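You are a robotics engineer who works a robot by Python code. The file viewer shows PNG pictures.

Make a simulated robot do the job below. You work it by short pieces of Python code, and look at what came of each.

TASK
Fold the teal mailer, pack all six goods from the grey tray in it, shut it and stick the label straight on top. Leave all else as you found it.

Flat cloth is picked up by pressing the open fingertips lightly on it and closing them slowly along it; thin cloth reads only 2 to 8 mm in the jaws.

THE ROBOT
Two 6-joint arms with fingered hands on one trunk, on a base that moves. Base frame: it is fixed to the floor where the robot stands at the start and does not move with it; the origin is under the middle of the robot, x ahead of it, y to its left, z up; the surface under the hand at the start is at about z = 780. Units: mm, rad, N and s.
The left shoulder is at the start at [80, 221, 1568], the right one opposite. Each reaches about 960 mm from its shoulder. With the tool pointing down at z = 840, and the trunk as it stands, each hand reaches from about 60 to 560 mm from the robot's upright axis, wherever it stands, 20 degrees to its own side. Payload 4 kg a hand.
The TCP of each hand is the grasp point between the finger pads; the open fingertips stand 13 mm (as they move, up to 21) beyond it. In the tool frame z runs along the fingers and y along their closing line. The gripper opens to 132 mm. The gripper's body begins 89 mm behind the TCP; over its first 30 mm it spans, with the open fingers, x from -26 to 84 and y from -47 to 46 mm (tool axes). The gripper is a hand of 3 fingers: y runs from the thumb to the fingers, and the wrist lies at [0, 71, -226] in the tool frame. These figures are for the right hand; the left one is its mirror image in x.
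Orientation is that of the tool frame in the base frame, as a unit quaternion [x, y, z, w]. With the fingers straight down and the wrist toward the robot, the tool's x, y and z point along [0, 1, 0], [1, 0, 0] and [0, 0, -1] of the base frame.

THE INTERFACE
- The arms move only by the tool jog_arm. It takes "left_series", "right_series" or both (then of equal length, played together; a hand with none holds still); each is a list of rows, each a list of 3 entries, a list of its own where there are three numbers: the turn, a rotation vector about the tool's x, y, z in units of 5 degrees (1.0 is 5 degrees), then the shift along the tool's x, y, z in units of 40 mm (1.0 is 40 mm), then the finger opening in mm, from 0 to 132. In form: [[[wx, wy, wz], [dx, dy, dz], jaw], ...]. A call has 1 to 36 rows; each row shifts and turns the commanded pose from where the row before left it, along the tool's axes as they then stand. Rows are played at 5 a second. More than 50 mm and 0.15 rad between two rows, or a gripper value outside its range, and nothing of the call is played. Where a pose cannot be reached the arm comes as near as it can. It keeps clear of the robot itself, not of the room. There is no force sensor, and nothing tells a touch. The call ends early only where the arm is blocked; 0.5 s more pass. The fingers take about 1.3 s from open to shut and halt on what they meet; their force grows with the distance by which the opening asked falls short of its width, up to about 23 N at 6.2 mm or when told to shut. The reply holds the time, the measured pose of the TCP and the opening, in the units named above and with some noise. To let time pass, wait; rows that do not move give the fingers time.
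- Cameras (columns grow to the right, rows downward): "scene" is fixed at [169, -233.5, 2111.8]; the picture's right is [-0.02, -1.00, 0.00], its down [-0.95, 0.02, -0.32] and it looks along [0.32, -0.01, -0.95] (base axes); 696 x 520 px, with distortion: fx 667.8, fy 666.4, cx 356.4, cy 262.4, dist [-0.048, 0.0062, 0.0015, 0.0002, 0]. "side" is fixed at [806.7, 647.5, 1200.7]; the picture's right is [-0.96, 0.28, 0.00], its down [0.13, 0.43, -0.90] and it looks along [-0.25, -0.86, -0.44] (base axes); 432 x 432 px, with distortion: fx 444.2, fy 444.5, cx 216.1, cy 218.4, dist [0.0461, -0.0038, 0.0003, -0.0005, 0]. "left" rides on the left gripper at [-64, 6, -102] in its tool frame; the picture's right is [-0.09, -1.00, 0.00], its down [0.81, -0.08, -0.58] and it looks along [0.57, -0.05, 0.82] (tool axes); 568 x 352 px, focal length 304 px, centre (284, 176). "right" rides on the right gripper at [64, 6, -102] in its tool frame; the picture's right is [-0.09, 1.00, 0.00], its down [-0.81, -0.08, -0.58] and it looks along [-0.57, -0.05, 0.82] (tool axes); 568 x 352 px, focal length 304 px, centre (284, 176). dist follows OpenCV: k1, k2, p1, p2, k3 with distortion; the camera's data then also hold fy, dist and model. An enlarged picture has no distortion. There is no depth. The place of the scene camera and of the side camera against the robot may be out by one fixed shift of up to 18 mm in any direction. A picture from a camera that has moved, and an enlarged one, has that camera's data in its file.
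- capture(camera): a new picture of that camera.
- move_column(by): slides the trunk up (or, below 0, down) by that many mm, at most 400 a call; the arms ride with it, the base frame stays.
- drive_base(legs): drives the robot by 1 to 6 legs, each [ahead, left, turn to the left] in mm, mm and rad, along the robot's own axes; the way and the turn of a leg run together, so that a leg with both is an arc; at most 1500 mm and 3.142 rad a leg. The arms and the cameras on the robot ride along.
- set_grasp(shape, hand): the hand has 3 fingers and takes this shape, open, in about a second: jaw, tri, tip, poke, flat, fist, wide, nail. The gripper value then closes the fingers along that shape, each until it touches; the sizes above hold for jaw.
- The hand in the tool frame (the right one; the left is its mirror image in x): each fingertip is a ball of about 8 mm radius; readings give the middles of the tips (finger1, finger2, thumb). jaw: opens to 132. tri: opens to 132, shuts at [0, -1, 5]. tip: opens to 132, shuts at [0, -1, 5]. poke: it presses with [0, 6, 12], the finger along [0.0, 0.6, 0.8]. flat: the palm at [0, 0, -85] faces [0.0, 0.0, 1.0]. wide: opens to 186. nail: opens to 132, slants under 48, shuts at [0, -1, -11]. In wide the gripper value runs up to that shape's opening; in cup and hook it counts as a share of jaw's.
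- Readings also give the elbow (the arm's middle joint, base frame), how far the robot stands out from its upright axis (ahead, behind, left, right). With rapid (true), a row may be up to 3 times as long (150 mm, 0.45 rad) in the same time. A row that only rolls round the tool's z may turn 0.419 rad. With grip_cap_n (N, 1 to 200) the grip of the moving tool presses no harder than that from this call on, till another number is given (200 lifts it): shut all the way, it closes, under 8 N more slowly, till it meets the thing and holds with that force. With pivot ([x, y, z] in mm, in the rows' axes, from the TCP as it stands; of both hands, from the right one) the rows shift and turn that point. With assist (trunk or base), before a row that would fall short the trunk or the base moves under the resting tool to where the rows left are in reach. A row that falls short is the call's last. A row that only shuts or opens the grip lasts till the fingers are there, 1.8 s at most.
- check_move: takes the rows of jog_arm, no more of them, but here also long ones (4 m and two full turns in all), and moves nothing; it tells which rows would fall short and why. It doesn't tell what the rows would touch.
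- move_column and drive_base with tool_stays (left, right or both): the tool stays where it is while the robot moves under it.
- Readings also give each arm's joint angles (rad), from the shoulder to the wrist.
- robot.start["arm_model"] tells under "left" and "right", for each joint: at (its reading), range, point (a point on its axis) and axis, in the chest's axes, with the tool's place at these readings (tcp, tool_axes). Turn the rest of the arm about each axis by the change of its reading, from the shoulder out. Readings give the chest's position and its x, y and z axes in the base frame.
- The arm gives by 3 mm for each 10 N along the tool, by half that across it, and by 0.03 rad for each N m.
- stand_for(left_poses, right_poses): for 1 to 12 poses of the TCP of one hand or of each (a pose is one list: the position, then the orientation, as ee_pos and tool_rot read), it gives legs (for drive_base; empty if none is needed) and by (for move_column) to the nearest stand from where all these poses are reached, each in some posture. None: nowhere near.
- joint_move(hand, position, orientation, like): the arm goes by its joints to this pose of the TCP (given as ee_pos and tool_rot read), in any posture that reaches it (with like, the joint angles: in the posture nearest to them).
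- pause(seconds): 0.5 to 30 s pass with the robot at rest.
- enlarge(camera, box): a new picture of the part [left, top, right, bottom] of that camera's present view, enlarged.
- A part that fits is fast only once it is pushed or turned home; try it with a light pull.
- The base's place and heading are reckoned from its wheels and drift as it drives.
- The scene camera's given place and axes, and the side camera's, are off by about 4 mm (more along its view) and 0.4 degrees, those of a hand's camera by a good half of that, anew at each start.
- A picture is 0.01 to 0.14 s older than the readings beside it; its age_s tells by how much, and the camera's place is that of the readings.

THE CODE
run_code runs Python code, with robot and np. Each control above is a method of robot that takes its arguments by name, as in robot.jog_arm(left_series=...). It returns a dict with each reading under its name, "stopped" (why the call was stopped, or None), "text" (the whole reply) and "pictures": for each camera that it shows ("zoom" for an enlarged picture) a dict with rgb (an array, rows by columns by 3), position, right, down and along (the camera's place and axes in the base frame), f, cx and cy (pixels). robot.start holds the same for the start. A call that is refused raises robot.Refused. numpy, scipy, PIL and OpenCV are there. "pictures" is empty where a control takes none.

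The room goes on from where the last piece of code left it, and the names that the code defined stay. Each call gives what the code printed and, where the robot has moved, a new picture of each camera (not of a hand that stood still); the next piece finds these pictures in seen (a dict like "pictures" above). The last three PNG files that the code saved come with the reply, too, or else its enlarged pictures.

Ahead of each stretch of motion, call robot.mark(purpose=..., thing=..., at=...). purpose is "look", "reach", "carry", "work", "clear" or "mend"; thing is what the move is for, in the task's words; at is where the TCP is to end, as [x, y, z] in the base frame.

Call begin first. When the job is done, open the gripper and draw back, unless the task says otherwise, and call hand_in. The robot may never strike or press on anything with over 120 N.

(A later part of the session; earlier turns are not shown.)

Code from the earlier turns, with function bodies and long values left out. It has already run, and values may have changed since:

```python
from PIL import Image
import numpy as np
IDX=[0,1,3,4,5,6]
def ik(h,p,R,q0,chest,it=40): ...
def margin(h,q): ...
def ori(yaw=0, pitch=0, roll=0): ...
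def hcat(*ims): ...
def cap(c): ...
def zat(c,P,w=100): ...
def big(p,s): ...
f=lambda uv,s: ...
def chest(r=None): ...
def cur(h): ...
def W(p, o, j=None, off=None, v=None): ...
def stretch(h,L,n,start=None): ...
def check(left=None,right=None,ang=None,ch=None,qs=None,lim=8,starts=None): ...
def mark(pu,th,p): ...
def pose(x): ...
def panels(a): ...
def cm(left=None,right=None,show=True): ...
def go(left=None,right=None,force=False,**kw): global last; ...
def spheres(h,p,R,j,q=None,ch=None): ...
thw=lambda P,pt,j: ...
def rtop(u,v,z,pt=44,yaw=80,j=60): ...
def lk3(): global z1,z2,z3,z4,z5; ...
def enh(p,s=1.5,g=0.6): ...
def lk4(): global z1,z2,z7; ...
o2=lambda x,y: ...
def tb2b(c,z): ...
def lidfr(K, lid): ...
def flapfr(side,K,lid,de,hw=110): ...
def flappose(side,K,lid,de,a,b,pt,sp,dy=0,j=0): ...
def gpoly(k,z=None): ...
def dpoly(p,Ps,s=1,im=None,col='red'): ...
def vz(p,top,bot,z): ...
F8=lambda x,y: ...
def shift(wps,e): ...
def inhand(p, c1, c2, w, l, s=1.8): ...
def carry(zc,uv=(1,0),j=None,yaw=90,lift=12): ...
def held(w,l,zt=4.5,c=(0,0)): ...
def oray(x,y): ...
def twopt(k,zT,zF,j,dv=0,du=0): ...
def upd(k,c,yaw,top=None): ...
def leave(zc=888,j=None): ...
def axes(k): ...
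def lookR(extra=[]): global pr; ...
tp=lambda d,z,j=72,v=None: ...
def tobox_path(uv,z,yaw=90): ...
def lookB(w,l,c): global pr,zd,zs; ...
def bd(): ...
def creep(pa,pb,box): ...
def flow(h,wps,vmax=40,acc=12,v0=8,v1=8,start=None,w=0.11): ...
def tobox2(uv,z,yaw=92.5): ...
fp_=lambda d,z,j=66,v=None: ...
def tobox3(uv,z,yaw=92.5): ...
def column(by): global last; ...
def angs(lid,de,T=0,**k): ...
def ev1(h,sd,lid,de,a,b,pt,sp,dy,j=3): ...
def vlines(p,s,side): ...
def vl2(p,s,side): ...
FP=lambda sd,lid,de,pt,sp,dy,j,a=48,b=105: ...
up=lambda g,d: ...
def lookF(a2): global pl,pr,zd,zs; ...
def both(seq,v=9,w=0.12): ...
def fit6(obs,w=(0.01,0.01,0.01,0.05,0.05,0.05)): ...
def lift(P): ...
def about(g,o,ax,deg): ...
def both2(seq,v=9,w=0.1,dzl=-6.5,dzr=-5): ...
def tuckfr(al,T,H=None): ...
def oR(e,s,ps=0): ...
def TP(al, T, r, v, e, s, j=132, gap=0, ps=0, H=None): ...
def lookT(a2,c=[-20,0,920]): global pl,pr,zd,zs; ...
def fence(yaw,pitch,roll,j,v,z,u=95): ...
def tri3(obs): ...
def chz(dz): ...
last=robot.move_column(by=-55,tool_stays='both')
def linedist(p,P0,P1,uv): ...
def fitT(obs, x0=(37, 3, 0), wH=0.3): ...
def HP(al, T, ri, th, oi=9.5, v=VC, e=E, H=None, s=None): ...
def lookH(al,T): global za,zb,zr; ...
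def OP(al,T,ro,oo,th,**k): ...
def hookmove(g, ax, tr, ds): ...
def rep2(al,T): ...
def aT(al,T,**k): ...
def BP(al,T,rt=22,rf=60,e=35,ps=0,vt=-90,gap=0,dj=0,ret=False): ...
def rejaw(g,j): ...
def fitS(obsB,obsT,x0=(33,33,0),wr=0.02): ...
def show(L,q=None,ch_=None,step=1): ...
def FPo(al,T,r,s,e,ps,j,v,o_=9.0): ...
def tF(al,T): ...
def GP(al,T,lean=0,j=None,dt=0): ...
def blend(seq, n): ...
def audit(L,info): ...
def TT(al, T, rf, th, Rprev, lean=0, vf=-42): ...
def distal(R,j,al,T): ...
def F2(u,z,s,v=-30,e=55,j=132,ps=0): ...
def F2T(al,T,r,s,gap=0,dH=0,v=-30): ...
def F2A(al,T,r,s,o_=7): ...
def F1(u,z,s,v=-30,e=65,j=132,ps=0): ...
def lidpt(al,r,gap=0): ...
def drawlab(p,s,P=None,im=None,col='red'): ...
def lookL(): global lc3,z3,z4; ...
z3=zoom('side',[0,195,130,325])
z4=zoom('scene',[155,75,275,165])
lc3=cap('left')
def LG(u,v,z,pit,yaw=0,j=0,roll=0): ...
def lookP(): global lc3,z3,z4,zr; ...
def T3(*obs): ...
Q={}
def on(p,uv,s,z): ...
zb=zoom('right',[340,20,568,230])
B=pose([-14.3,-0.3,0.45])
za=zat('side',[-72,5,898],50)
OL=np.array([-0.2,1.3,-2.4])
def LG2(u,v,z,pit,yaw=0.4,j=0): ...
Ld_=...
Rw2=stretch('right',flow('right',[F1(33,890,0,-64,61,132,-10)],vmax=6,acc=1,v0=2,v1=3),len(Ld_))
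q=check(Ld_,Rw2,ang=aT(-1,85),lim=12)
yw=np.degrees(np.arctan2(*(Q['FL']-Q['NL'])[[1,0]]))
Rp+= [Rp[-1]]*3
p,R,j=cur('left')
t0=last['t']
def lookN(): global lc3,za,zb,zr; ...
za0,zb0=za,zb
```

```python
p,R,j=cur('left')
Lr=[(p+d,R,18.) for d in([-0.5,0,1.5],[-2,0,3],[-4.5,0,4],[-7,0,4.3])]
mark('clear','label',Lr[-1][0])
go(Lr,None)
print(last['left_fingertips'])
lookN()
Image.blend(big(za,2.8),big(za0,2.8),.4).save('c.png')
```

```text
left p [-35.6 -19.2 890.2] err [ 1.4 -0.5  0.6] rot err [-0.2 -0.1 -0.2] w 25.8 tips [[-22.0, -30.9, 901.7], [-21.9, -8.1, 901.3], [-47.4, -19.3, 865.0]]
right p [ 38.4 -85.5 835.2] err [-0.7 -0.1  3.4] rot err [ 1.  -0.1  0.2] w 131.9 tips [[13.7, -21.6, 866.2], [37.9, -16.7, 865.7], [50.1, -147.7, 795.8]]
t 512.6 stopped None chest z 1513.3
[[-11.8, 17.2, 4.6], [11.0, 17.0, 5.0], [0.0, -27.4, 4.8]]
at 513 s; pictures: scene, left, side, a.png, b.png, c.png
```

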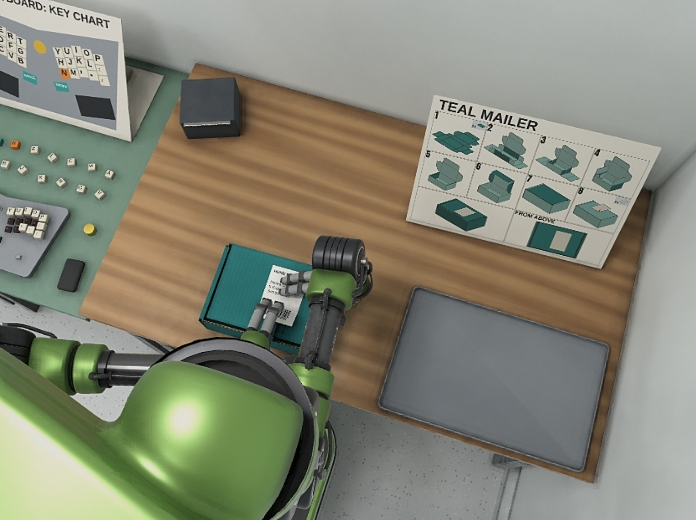

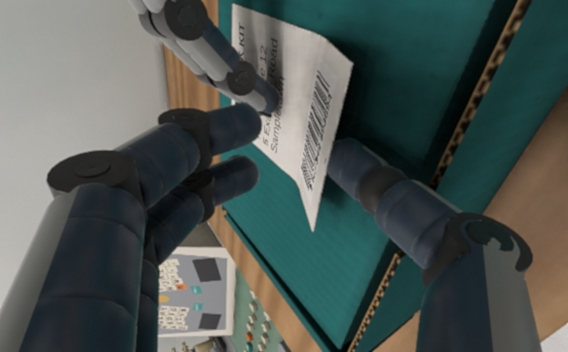

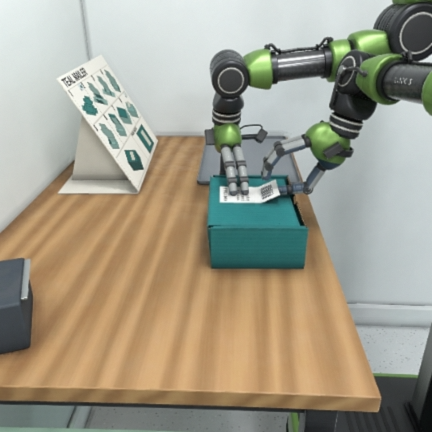

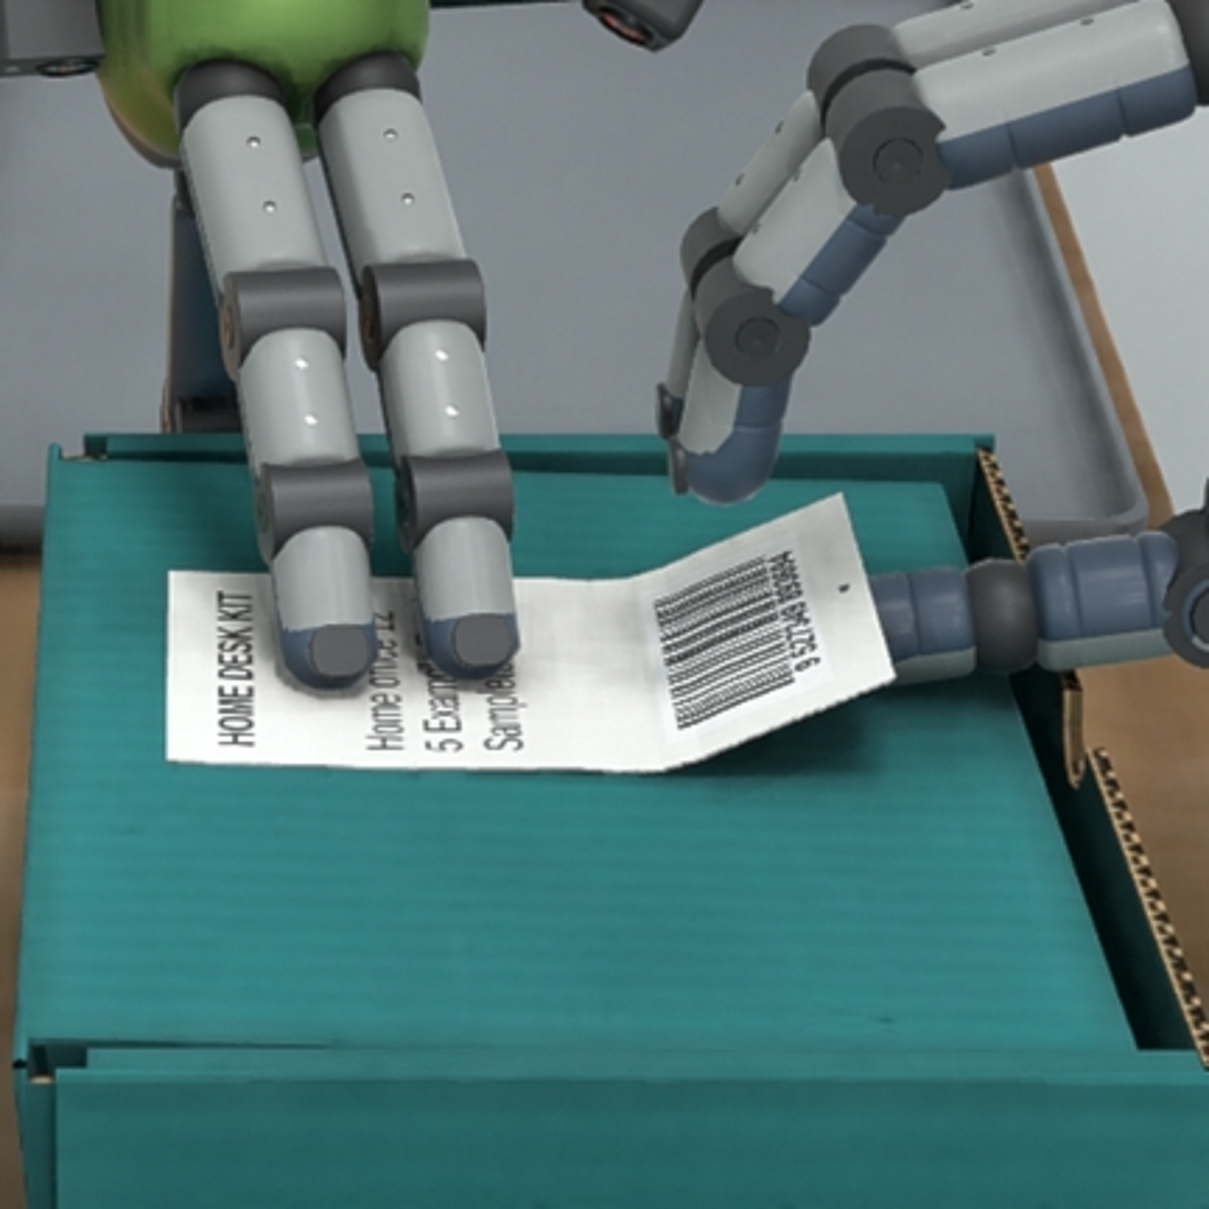

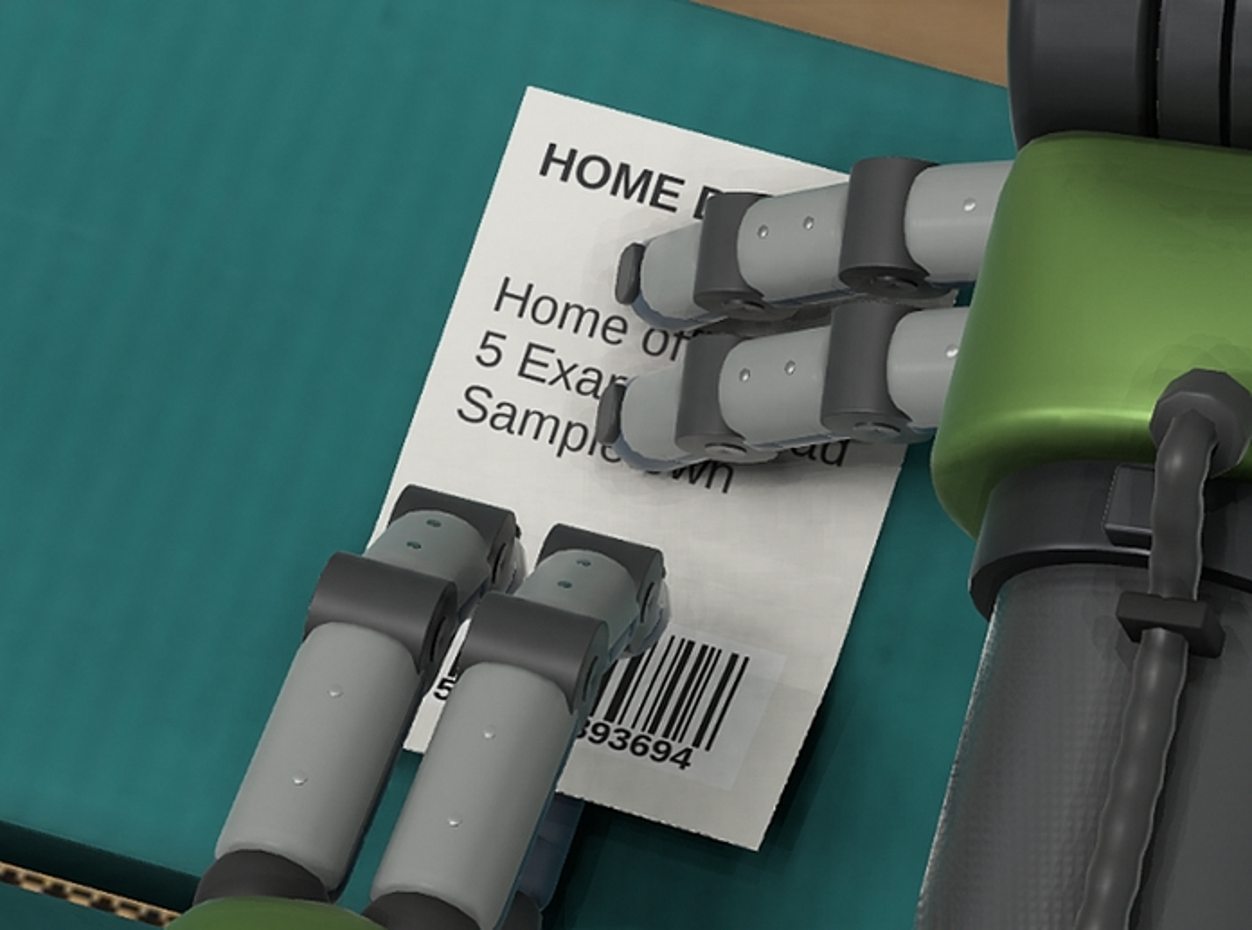

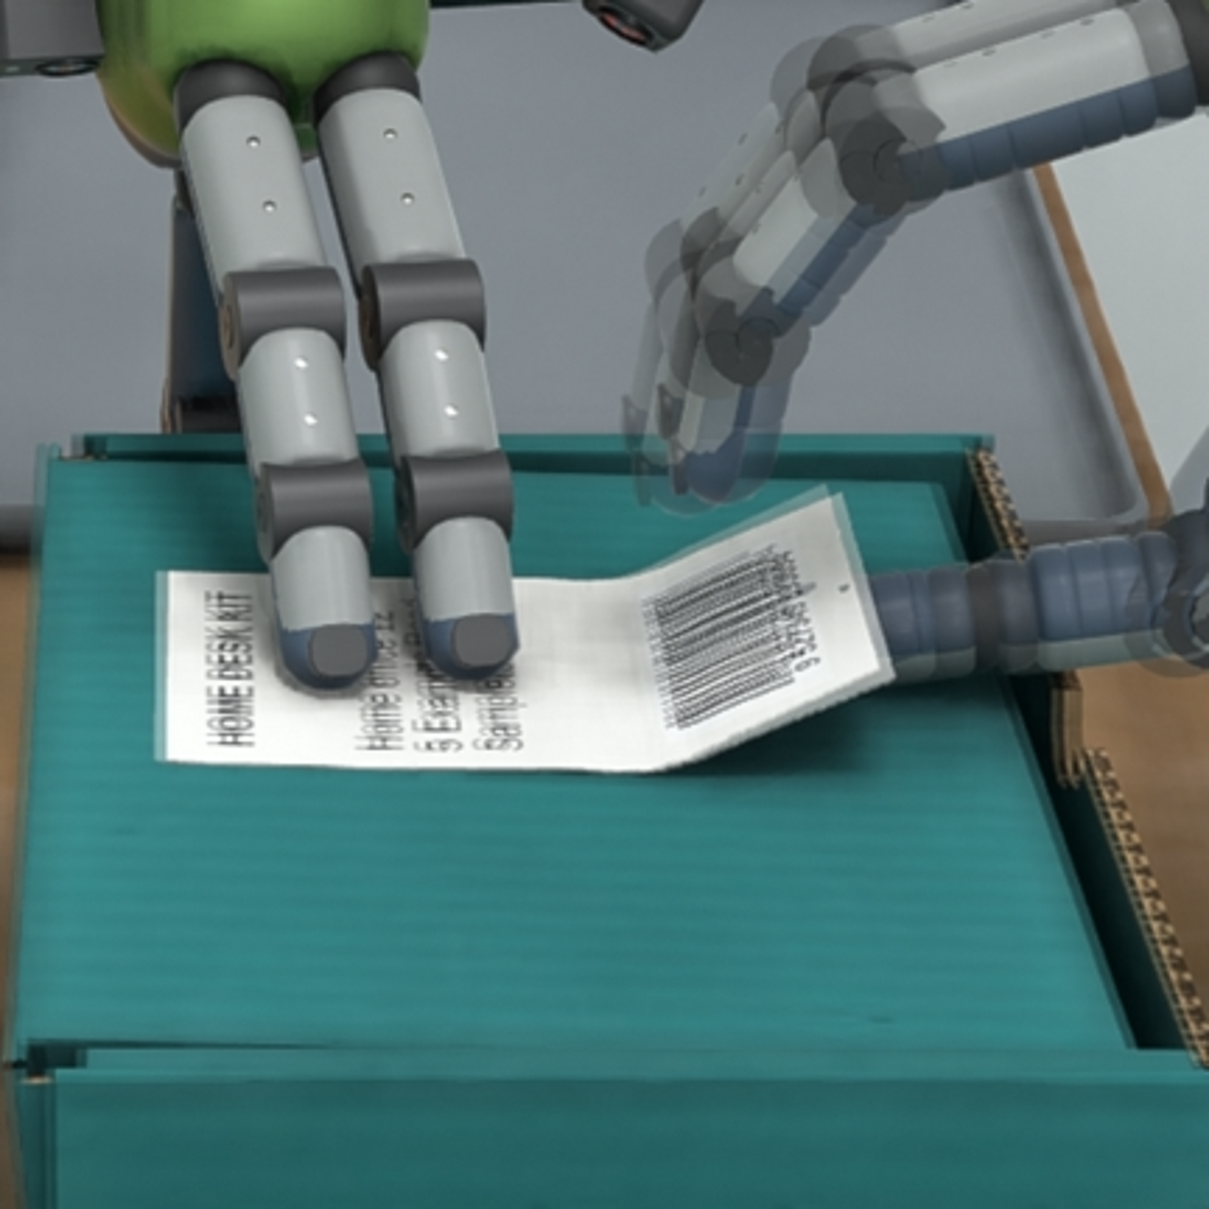

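```python
za0=za
p,R,j=cur('left')
Lr=[(p+d,R,18.) for d in([-0.3,0,2.5],[-1.5,0,6],[-4.5,0,9],[-9,0,11],[-15,0,12.5])]
mark('clear','label',Lr[-1][0])
go(Lr,None)
print(last['left_fingertips'])
lookN()
Image.blend(big(za,2.8),big(za0,2.8),.4).save('c.png')
```

```text
left p [-52.7 -20.2 904.8] err [-0.7 -1.5  2.7] rot err [-0.3  0.  -0.2] w 18.1 tips [[-39.0, -31.9, 916.3], [-38.9, -9.1, 915.8], [-59.2, -20.3, 888.0]]
right p [ 38.2 -86.1 835.7] err [-0.9 -0.7  3.9] rot err [ 1.1 -0.1 -0. ] w 132.0 tips [[15.0, -21.2, 864.6], [38.3, -16.8, 865.3], [49.6, -148.2, 796.2]]
t 515.1 stopped None chest z 1514.1
[[-11.8, 17.2, 4.6], [11.0, 17.0, 5.0], [0.0, -17.5, 4.3]]
at 515 s; pictures: scene, left, side, a.png, b.png, c.png
```

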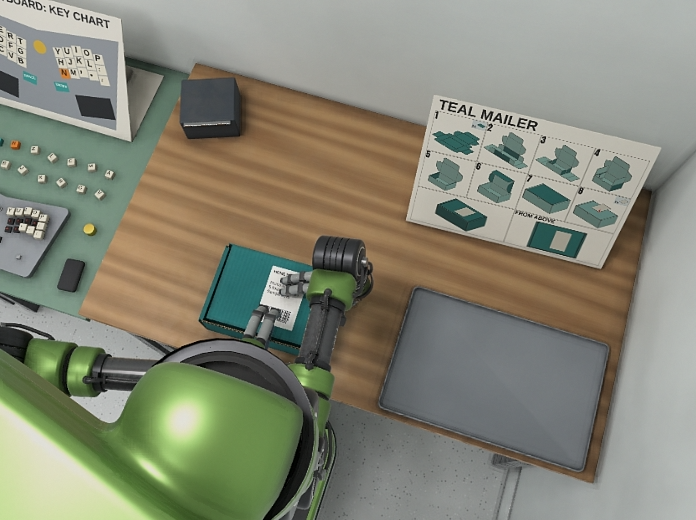

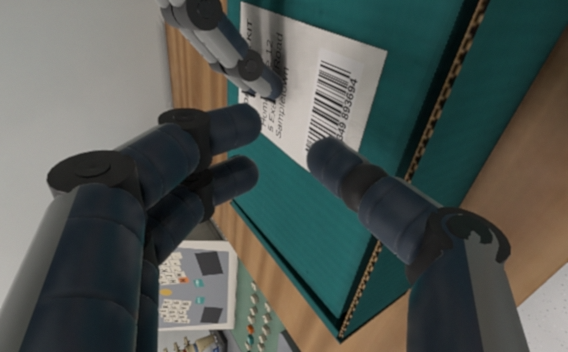

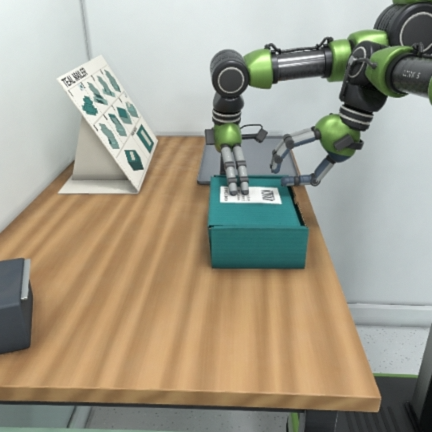

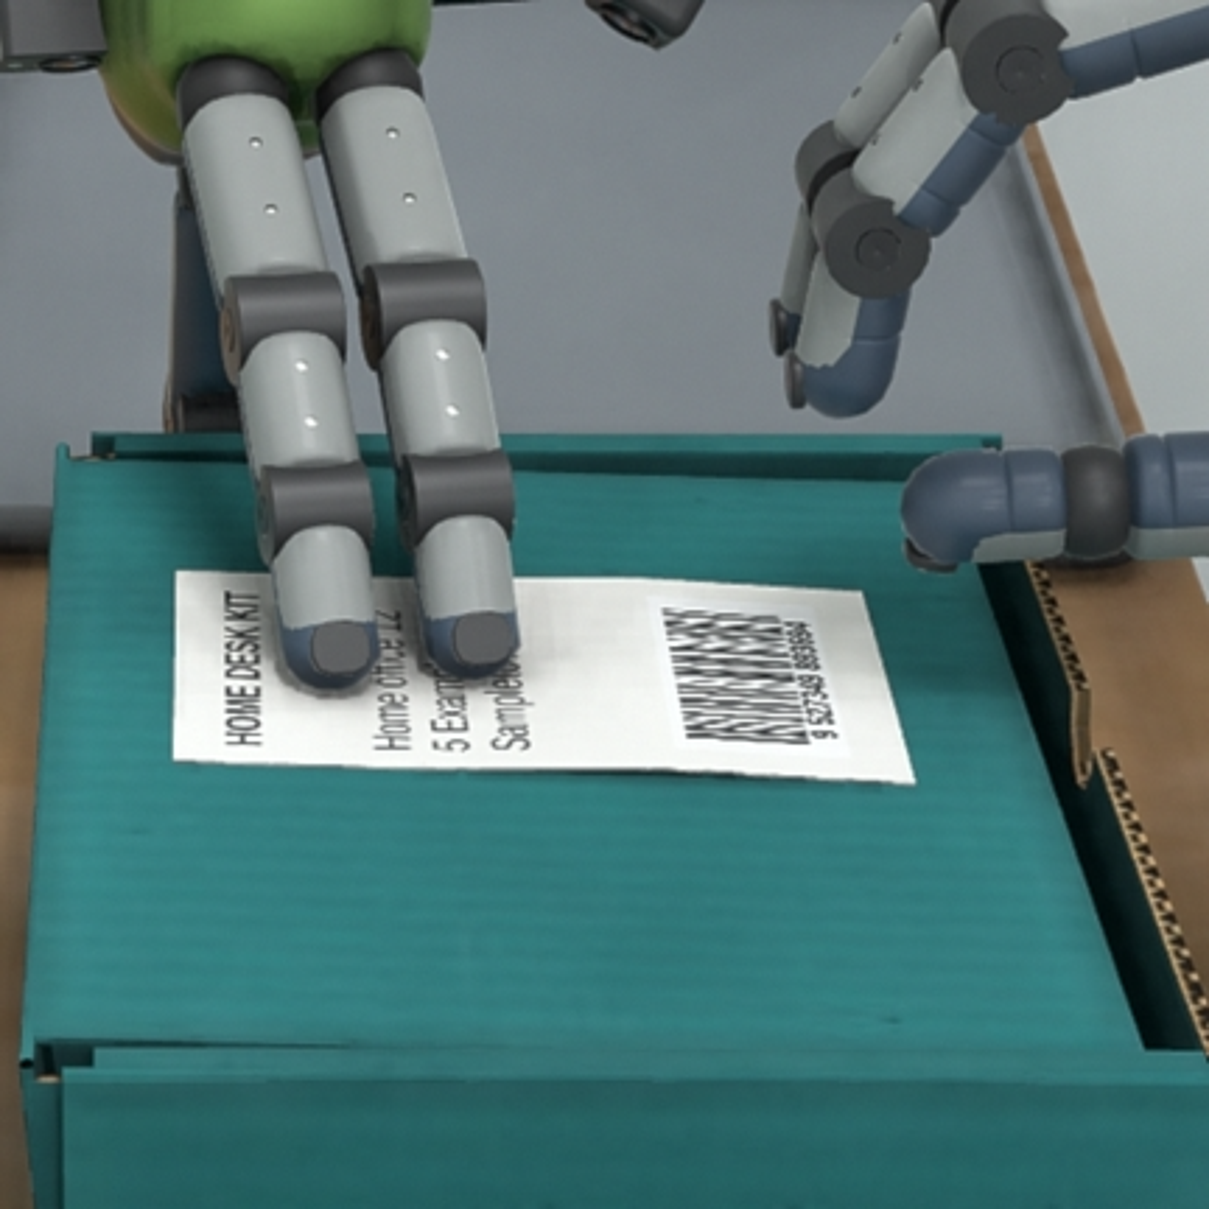

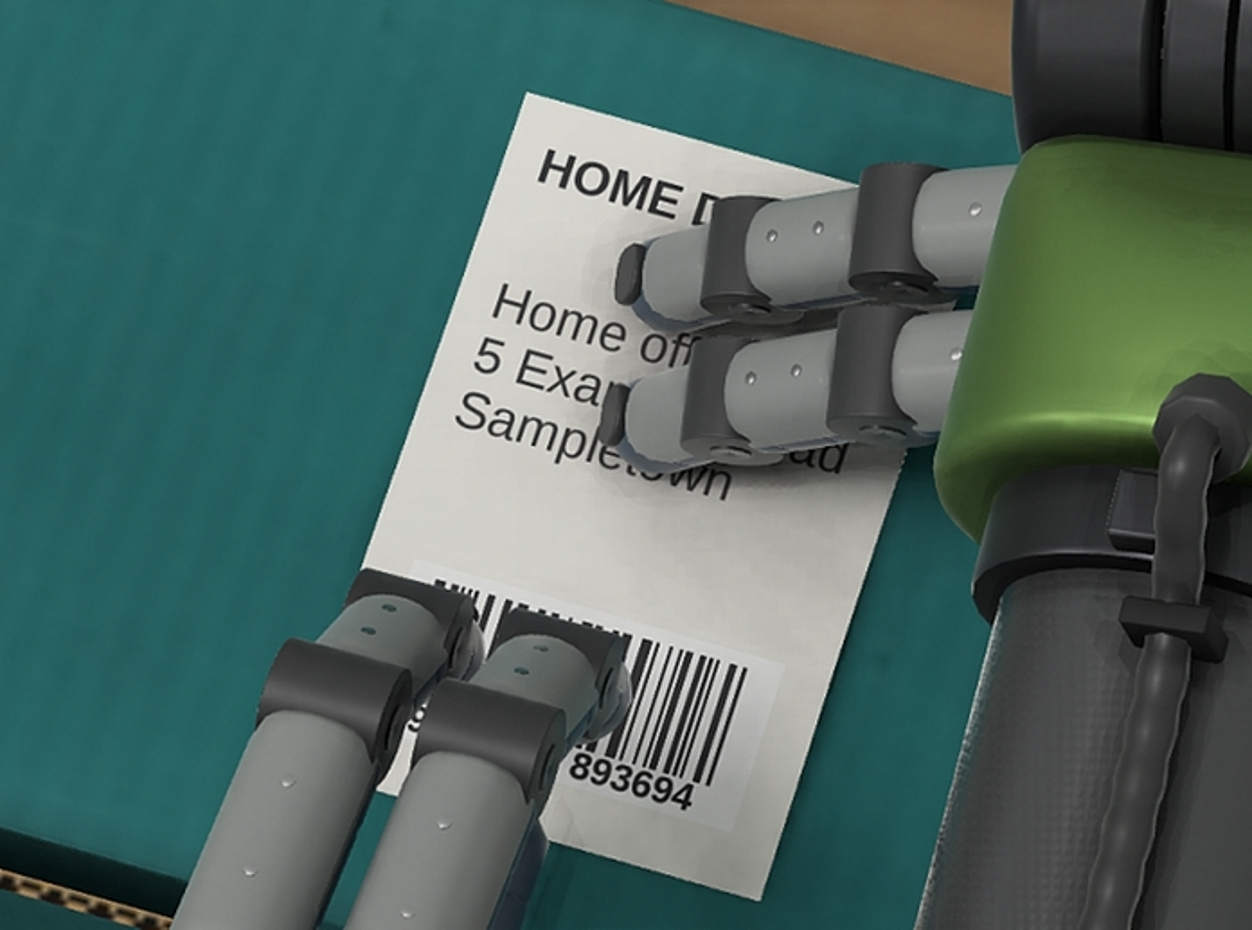

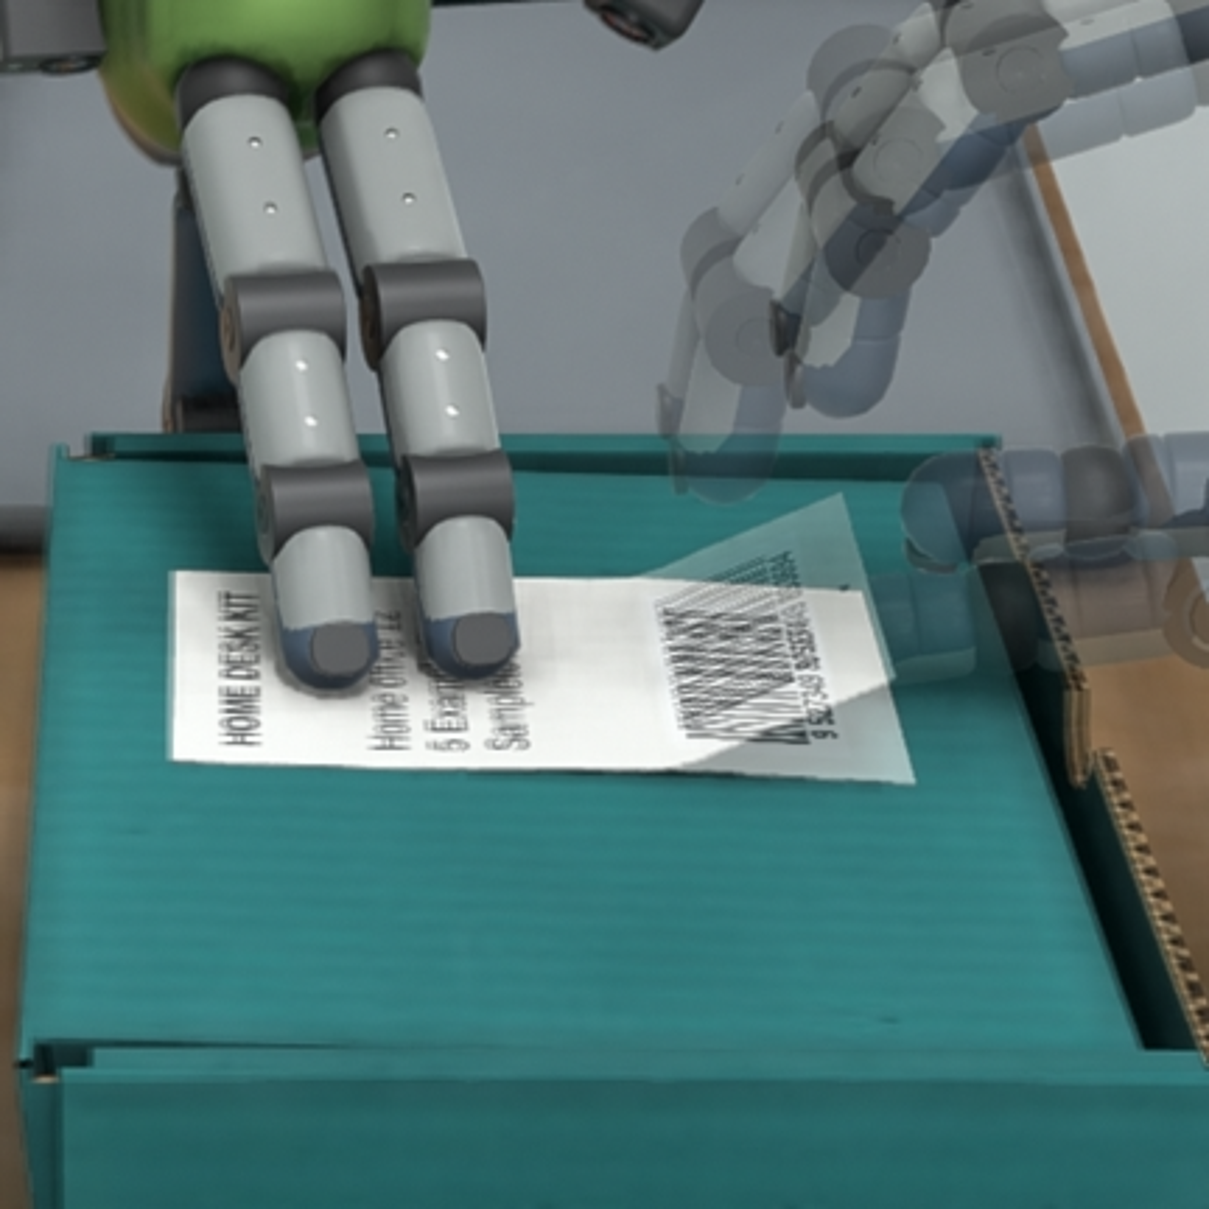

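```python
Pn=panels(aT(0,90))
for k in('T','Dl','lid'):print(k,Pn[k].round(1).tolist())
lookP()
```

```text
T [[-70.5, -105.0, 859.0], [-70.5, -105.0, 807.0], [-70.5, -99.0, 793.0], [-70.5, -85.0, 787.0], [-70.5, 85.0, 787.0], [-70.5, 99.0, 793.0], [-70.5, 105.0, 807.0], [-70.5, 105.0, 859.0]]
Dl [[82.5, 110.0, 859.0], [78.5, 110.9, 841.1], [66.5, 111.9, 823.1], [42.5, 112.9, 804.1], [17.5, 113.6, 790.1], [-39.5, 113.6, 790.1], [-64.5, 110.0, 859.0]]
lid [[84.5, -110.0, 859.0], [-70.5, -110.0, 859.0], [-70.5, 110.0, 859.0], [84.5, 110.0, 859.0]]
at 515 s; pictures: a.png, b.png, c.png
```

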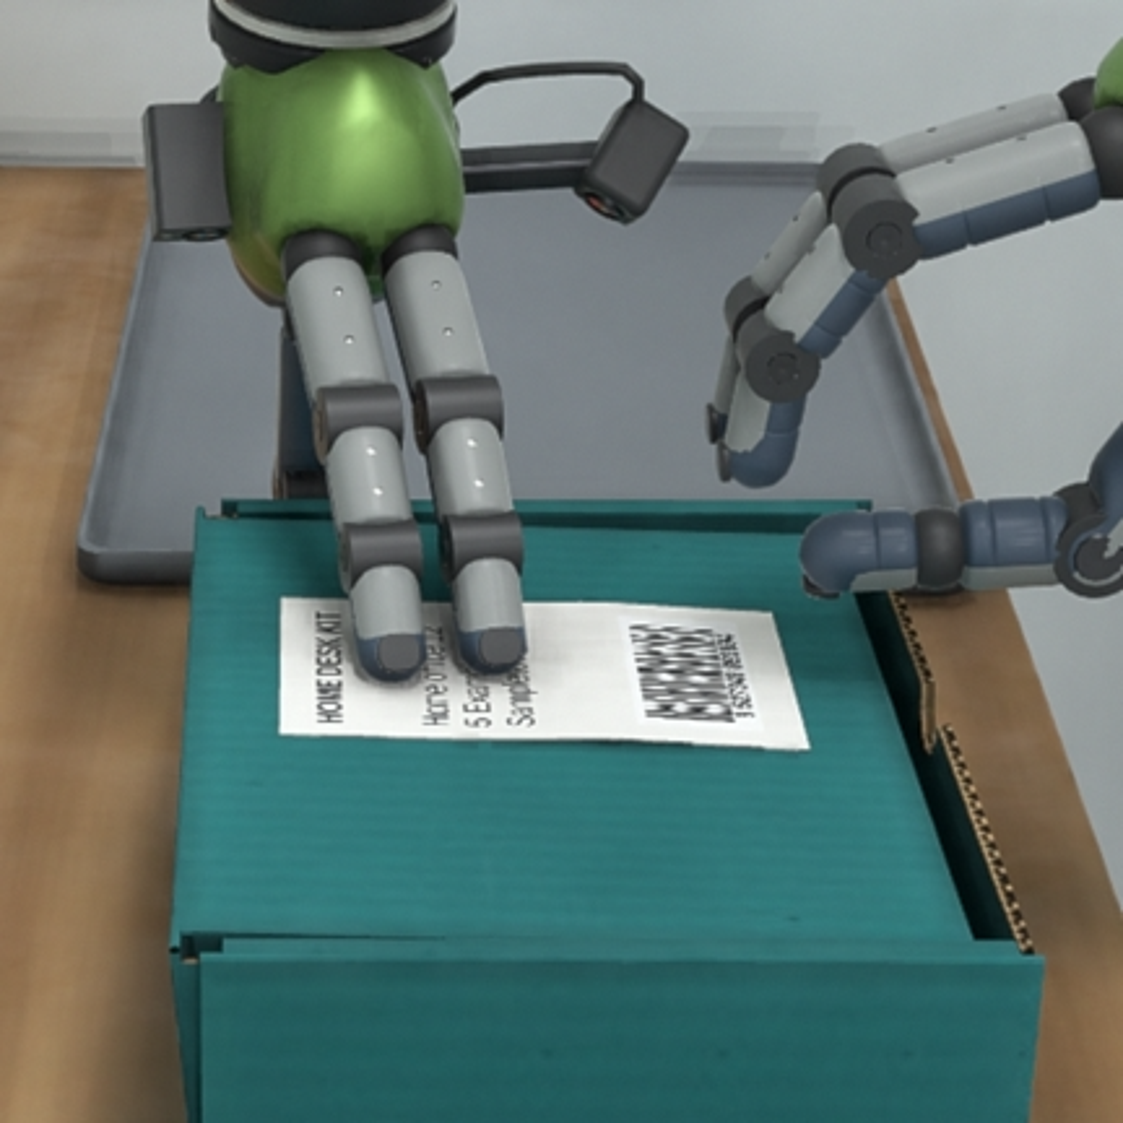

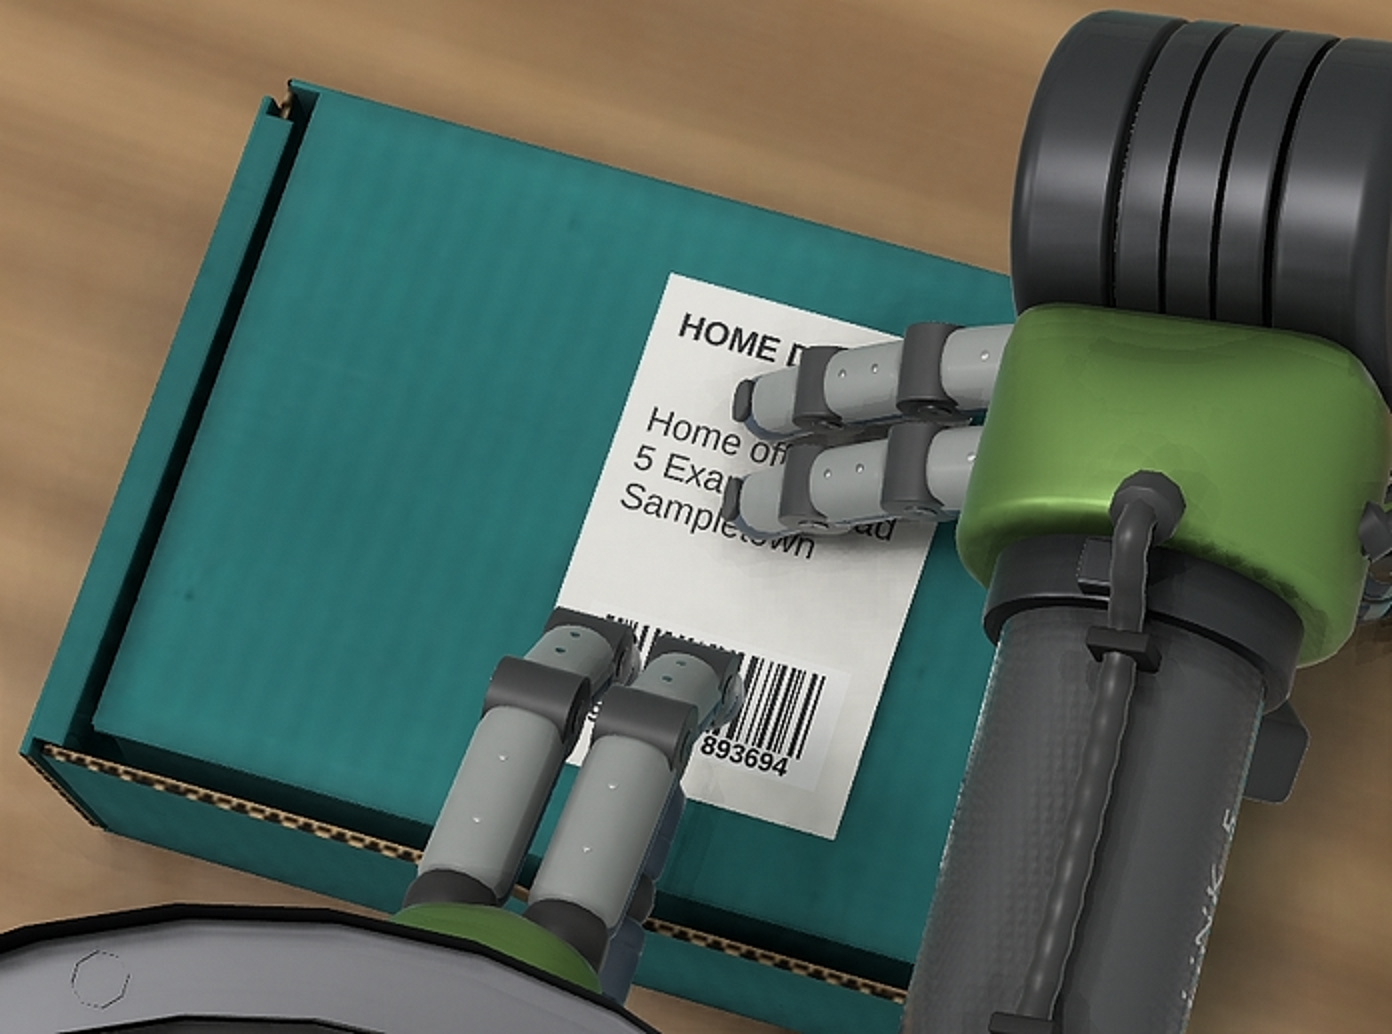

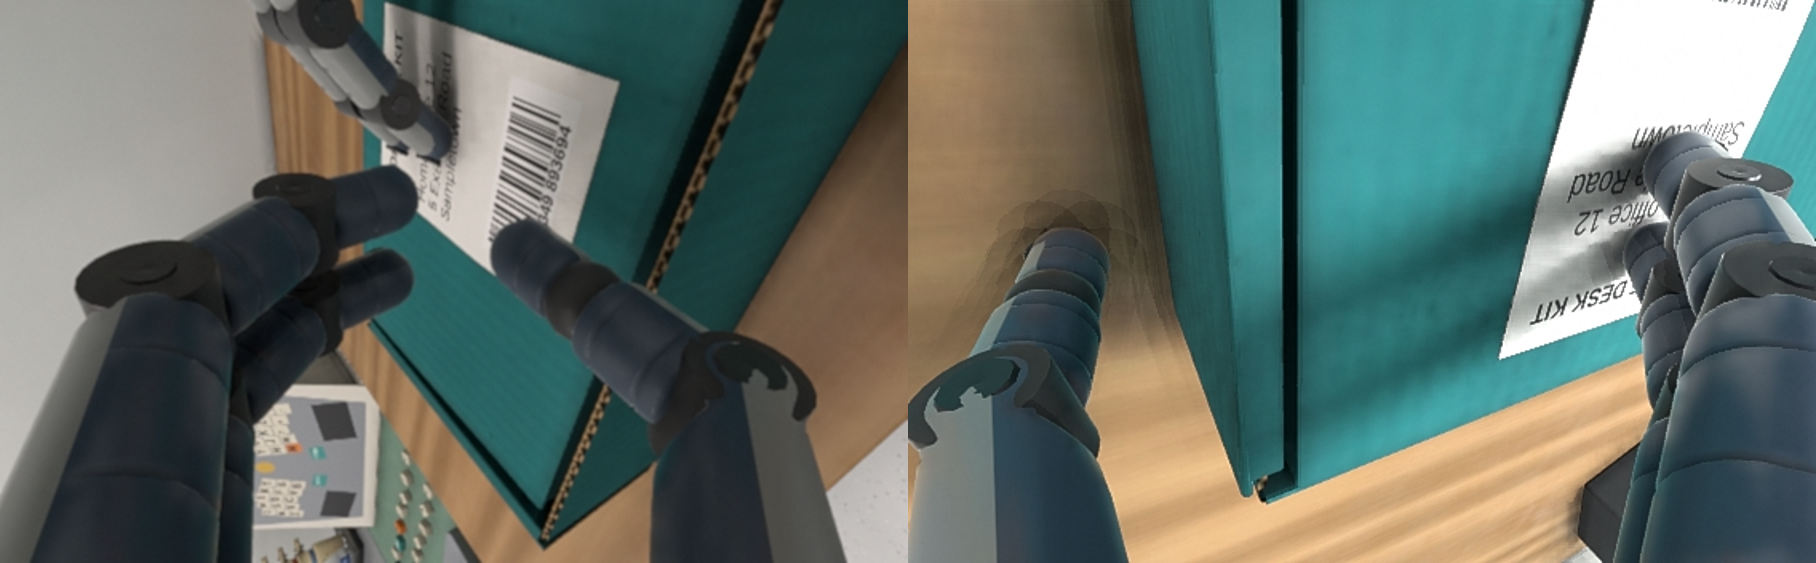

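```python
Q={}
for k,(a,b) in {'FL':((670,273),(279,735)),'NR':((834,840),(771,613))}.items():
    Q[k],r=T3((z4,f(a,2)),(z3,f(b,2.6)));print(k,Q[k].round(1),r.round(1))
print('NL',on(z3,(810,749),2.6,Q['NR'][2]).round(1),'FR',on(z3,(281,598),2.6,Q['FL'][2]).round(1))
for k,uv,z in(('lidBL',(319,92),860),('lidFL',(91,729),856),('back edge',(1008,276),860),('wall BL',(265,96),861.5),('wall FL',(20,752),861.5),('F left',(45,749),860),('F right',(905,994),860)):print(k,on(z4,uv,2,z).round(1))
ch=chest();q0=np.array(last['left_joint angles'])
for yw in(0,-20,-45,-90):
  for pit in(-8,-3,2,10):
    o=[]
    for u,v in((56,-5),(-44,-5),(-44,-36),(56,-36)):
        q=q0
        for s in(.33,.66,1):
            q,e=ik('left',B([u,v,870]),B.R@ori(yw*s,55+(pit-55)*s,0),q,ch,60)
        m=margin('left',q);o.append('%.2f(j%d)%s'%(m.min(),IDX[m.argmin()]+1,'X' if e>2e-3 else ''))
    print(yw,pit,o)
```

```text
FL [ 62.7  16.7 860. ] [ 0.2 -0.5  0.5  0.2]
NR [-52.9 -57.7 857. ] [ 0.3 -0.6  0.6  0.2]
NL [-51.1  17.8 857. ] FR [ 61.8 -60.8 860. ]
lidBL [ 82.8 108.2 860. ]
lidFL [-72.8 109.7 856. ]
back edge [ 81.6 -57.7 860. ]
wall BL [ 78.2 119.5 861.5]
wall FL [-82.9 121.5 861.5]
F left [-80.5 116.8 860. ]
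F right [-82.9 -83.2 860. ]
0 -8 ['0.00(j6)X', '0.00(j6)X', '0.00(j6)X', '0.02(j6)']
0 -3 ['0.00(j6)X', '0.00(j6)X', '0.01(j6)', '0.03(j6)']
0 2 ['0.01(j6)', '0.02(j6)', '0.06(j6)', '0.06(j6)']
0 10 ['0.09(j6)', '0.10(j6)', '0.13(j6)', '0.13(j6)']
-20 -8 ['0.00(j6)X', '0.00(j6)X', '0.00(j6)X', '0.00(j6)X']
-20 -3 ['0.00(j6)X', '0.00(j6)X', '0.00(j6)X', '0.00(j6)X']
-20 2 ['0.00(j6)X', '0.00(j6)X', '0.00(j6)X', '0.00(j6)X']
-20 10 ['0.00(j6)', '0.00(j6)X', '0.02(j6)', '0.04(j6)']
-45 -8 ['0.00(j6)X', '0.00(j6)X', '0.00(j6)X', '0.00(j6)X']
-45 -3 ['0.00(j6)X', '0.00(j6)X', '0.00(j6)X', '0.00(j6)X']
-45 2 ['0.00(j6)X', '0.00(j6)X', '0.00(j6)X', '0.00(j6)X']
-45 10 ['0.00(j6)X', '0.00(j6)X', '0.00(j6)X', '0.00(j6)X']
-90 -8 ['0.00(j6)X', '0.00(j6)X', '0.00(j6)X', '0.02(j6)']
-90 -3 ['0.01(j6)', '0.00(j6)X', '0.00(j6)X', '0.03(j6)']
-90 2 ['0.04(j6)', '0.00(j6)X', '0.00(j6)X', '0.06(j6)']
-90 10 ['0.11(j6)', '0.01(j6)', '0.01(j6)', '0.12(j6)']
at 515 s; pictures: none, as the robot has not moved
```

```python
B=pose([-3.4,-0.6,-0.6])
for yw in(15,25,35,45,60,90):
  for pit in(-4,0,3):
    o=[]
    for u,v in((58,-5),(-42,-5),(-42,-36),(58,-36)):
        q=q0
        for s in(.33,.66,1):
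            q,e=ik('left',B([u,v,870]),B.R@ori(yw*s,55+(pit-55)*s,0),q,ch,60)
        m=margin('left',q);o.append('%.2f(j%d)%s'%(m.min(),IDX[m.argmin()]+1,'X' if e>2e-3 else ''))
    print(yw,pit,o)
print('label',[B.inv(pose([3.4,.6,.6])(Q[k])).round(1) for k in Q])
qr=np.array(last['right_joint angles'])
for e_,ps in((90,0),(94,0),(94,-30),(94,30),(94,60),(94,90)):
    o=[]
    for u,v in((45,10),(45,-50),(-30,-50),(-30,10)):
        q=qr
        for s in(.33,.66,1):
            q,e=ik('right',B([u,v,870]),B.R@oR(62+(e_-62)*s,0,ps*s),q,ch,60)
        m=margin('right',q);o.append('%.2f(j%d)%s'%(m.min(),IDX[m.argmin()]+1,'X' if e>2e-3 else ''))
    print('R',e_,ps,o)
```

```text
15 -4 ['0.07(j6)', '0.08(j6)', '0.13(j6)', '0.12(j6)']
15 0 ['0.09(j6)', '0.11(j6)', '0.16(j6)', '0.14(j6)']
15 3 ['0.12(j6)', '0.14(j6)', '0.18(j6)', '0.16(j6)']
25 -4 ['0.14(j6)', '0.17(j6)', '0.22(j6)', '0.20(j6)']
25 0 ['0.17(j6)', '0.21(j6)', '0.25(j6)', '0.22(j6)']
25 3 ['0.19(j6)', '0.23(j6)', '0.27(j6)', '0.24(j6)']
35 -4 ['0.23(j6)', '0.28(j6)', '0.33(j6)', '0.28(j6)']
35 0 ['0.26(j6)', '0.30(j6)', '0.35(j6)', '0.31(j6)']
35 3 ['0.27(j6)', '0.32(j6)', '0.36(j6)', '0.32(j6)']
45 -4 ['0.33(j6)', '0.39(j6)', '0.44(j6)', '0.38(j6)']
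45 0 ['0.35(j6)', '0.41(j6)', '0.45(j6)', '0.40(j6)']
45 3 ['0.37(j6)', '0.43(j6)', '0.46(j6)', '0.41(j6)']
60 -4 ['0.49(j6)', '0.57(j6)', '0.62(j6)', '0.54(j6)']
60 0 ['0.50(j6)', '0.58(j6)', '0.62(j6)', '0.55(j6)']
60 3 ['0.51(j6)', '0.58(j6)', '0.62(j6)', '0.56(j6)']
90 -4 ['0.85(j6)', '0.84(j4)', '0.79(j7)', '0.90(j6)']
90 0 ['0.83(j6)', '0.79(j7)', '0.72(j7)', '0.87(j6)']
90 3 ['0.81(j6)', '0.73(j7)', '0.67(j7)', '0.85(j6)']
label [array([ 65.9,  18. , 860. ]), array([-48.9, -57.7, 857. ])]
R 90 0 ['0.07(j6)', '0.14(j6)', '0.08(j6)', '0.00(j6)X']
R 94 0 ['0.04(j6)', '0.11(j6)', '0.03(j6)', '0.00(j6)X']
R 94 -30 ['0.34(j6)', '0.43(j6)', '0.34(j6)', '0.23(j6)']
R 94 30 ['0.00(j6)X', '0.00(j6)X', '0.00(j6)X', '0.00(j6)X']
R 94 60 ['0.00(j6)X', '0.00(j6)X', '0.00(j6)X', '0.00(j6)X']
R 94 90 ['0.00(j6)X', '0.00(j6)X', '0.00(j6)X', '0.00(j6)X']
at 515 s; pictures: none, as the robot has not moved
```

```python
zl_=lambda u:860.0-(66-u)*0.026
OL=np.array([0.2,1.3,-1.5])
def LW(u,v,d,yaw=25,pit=-3,j=0): return W(np.array([u,v,zl_(u)+8.7-d])+OL,ori(yaw,pit,0),j,[0,7,4.7])
p,R,j=cur('left')
Rout=flow('right',[F1(19,880,0,-26,62.5,132,-10),F1(16,915,0,-75,62,132,-10),F1(0,965,4,-175,62,132,-10)],vmax=34,acc=8,v0=5,v1=8)
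Lin=flow('left',[(p+[-2,6,8],ori(3,52,0),14),LW(-15,6,-38,14,30,6),LW(40,0,-26,23,4,0),LW(53,-4.5,-9),LW(53,-4.5,1.0)],vmax=26,acc=6,v0=4,v1=3,w=0.13)
print(len(Rout),len(Lin))
check(Lin,Rout,ang=aT(-1.8,85),lim=10);cm(Lin,Rout)
for i in range(0,len(Lin),2):
    a=spheres('left',*Lin[i][:3])[0];b=spheres('right',*Rout[min(i,len(Rout)-1)][:3])[0]
    print(i,round((np.linalg.norm(a[:,None,:3]-b[None,:,:3],axis=2)-a[:,None,3]-b[None,:,3]).min()),end='; ')
```

```text
10 13
rows 13 margins {'left': (np.float64(0.11), 'j6', 9), 'right': (np.float64(0.42), 'j6', 12)} max dq {'left': np.float64(0.12), 'right': np.float64(0.09)}
   right/thtip/table (9.4, 0); right/f1tip/lid (0.2, 0); right/f1d/lid (8.1, 0); right/f2tip/lid (-0.5, 0); right/f2d/lid (7.4, 0); hands ((22.1), 'wrist', 'fore', 0); left/f1tip/lid (-1.7, 12); left/f1d/lid (4.1, 12); left/f2tip/lid (-1.4, 12); left/f2d/lid (4.4, 12); left/thtip/lid (-0.2, 12); left/thd/lid (8.6, 12)
check_move: every row is in reach
0 49; 2 43; 4 67; 6 62; 8 79; 10 97; 12 96;
at 515 s; pictures: scene, side
```

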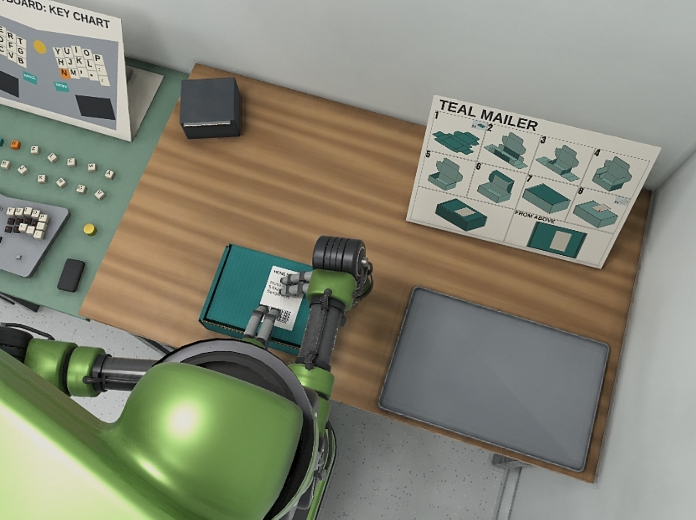

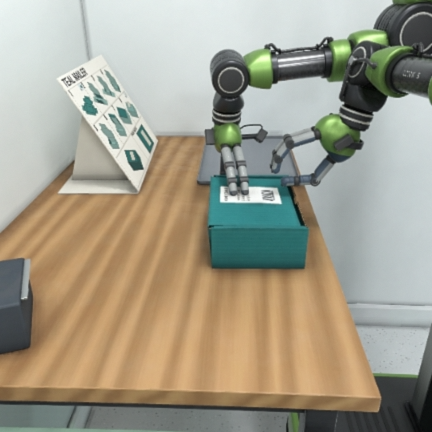

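```python
Lin=flow('left',[(p+[-2,6,8],ori(3,52,0),14),LW(-15,6,-38,14,30,6),LW(40,0,-26,23,4,0),LW(53,-4.5,-9),LW(53,-4.5,4.5)],vmax=26,acc=5,v0=4,v1=2.5,w=0.13)
mark('work','label',Lin[-1][0])
go(Lin,Rout)
print(last['left_fingertips'])
lookN()
```

```text
left p [ 48.   -8.2 871.9] err [ 0.9 -2.1  4.5] rot err [-0.1  0.  -0.2] w 0.2 tips [[54.6, -19.8, 868.2], [44.0, 2.9, 867.9], [44.7, -10.3, 869.1]]
right p [  25.8 -238.5  935.9] err [ 1.2 -0.9 -0.5] rot err [ 0.1 -0.3  0.1] w 132.0 tips [[0.7, -174.1, 964.1], [23.9, -170.6, 966.0], [40.1, -301.0, 897.8]]
t 518.9 stopped None chest z 1513.8
[[-13.3, 1.3, 3.7], [11.7, 1.2, 3.9], [-0.6, -3.7, 3.0]]
at 519 s; pictures: scene, right, left, side, a.png, b.png, c.png
```

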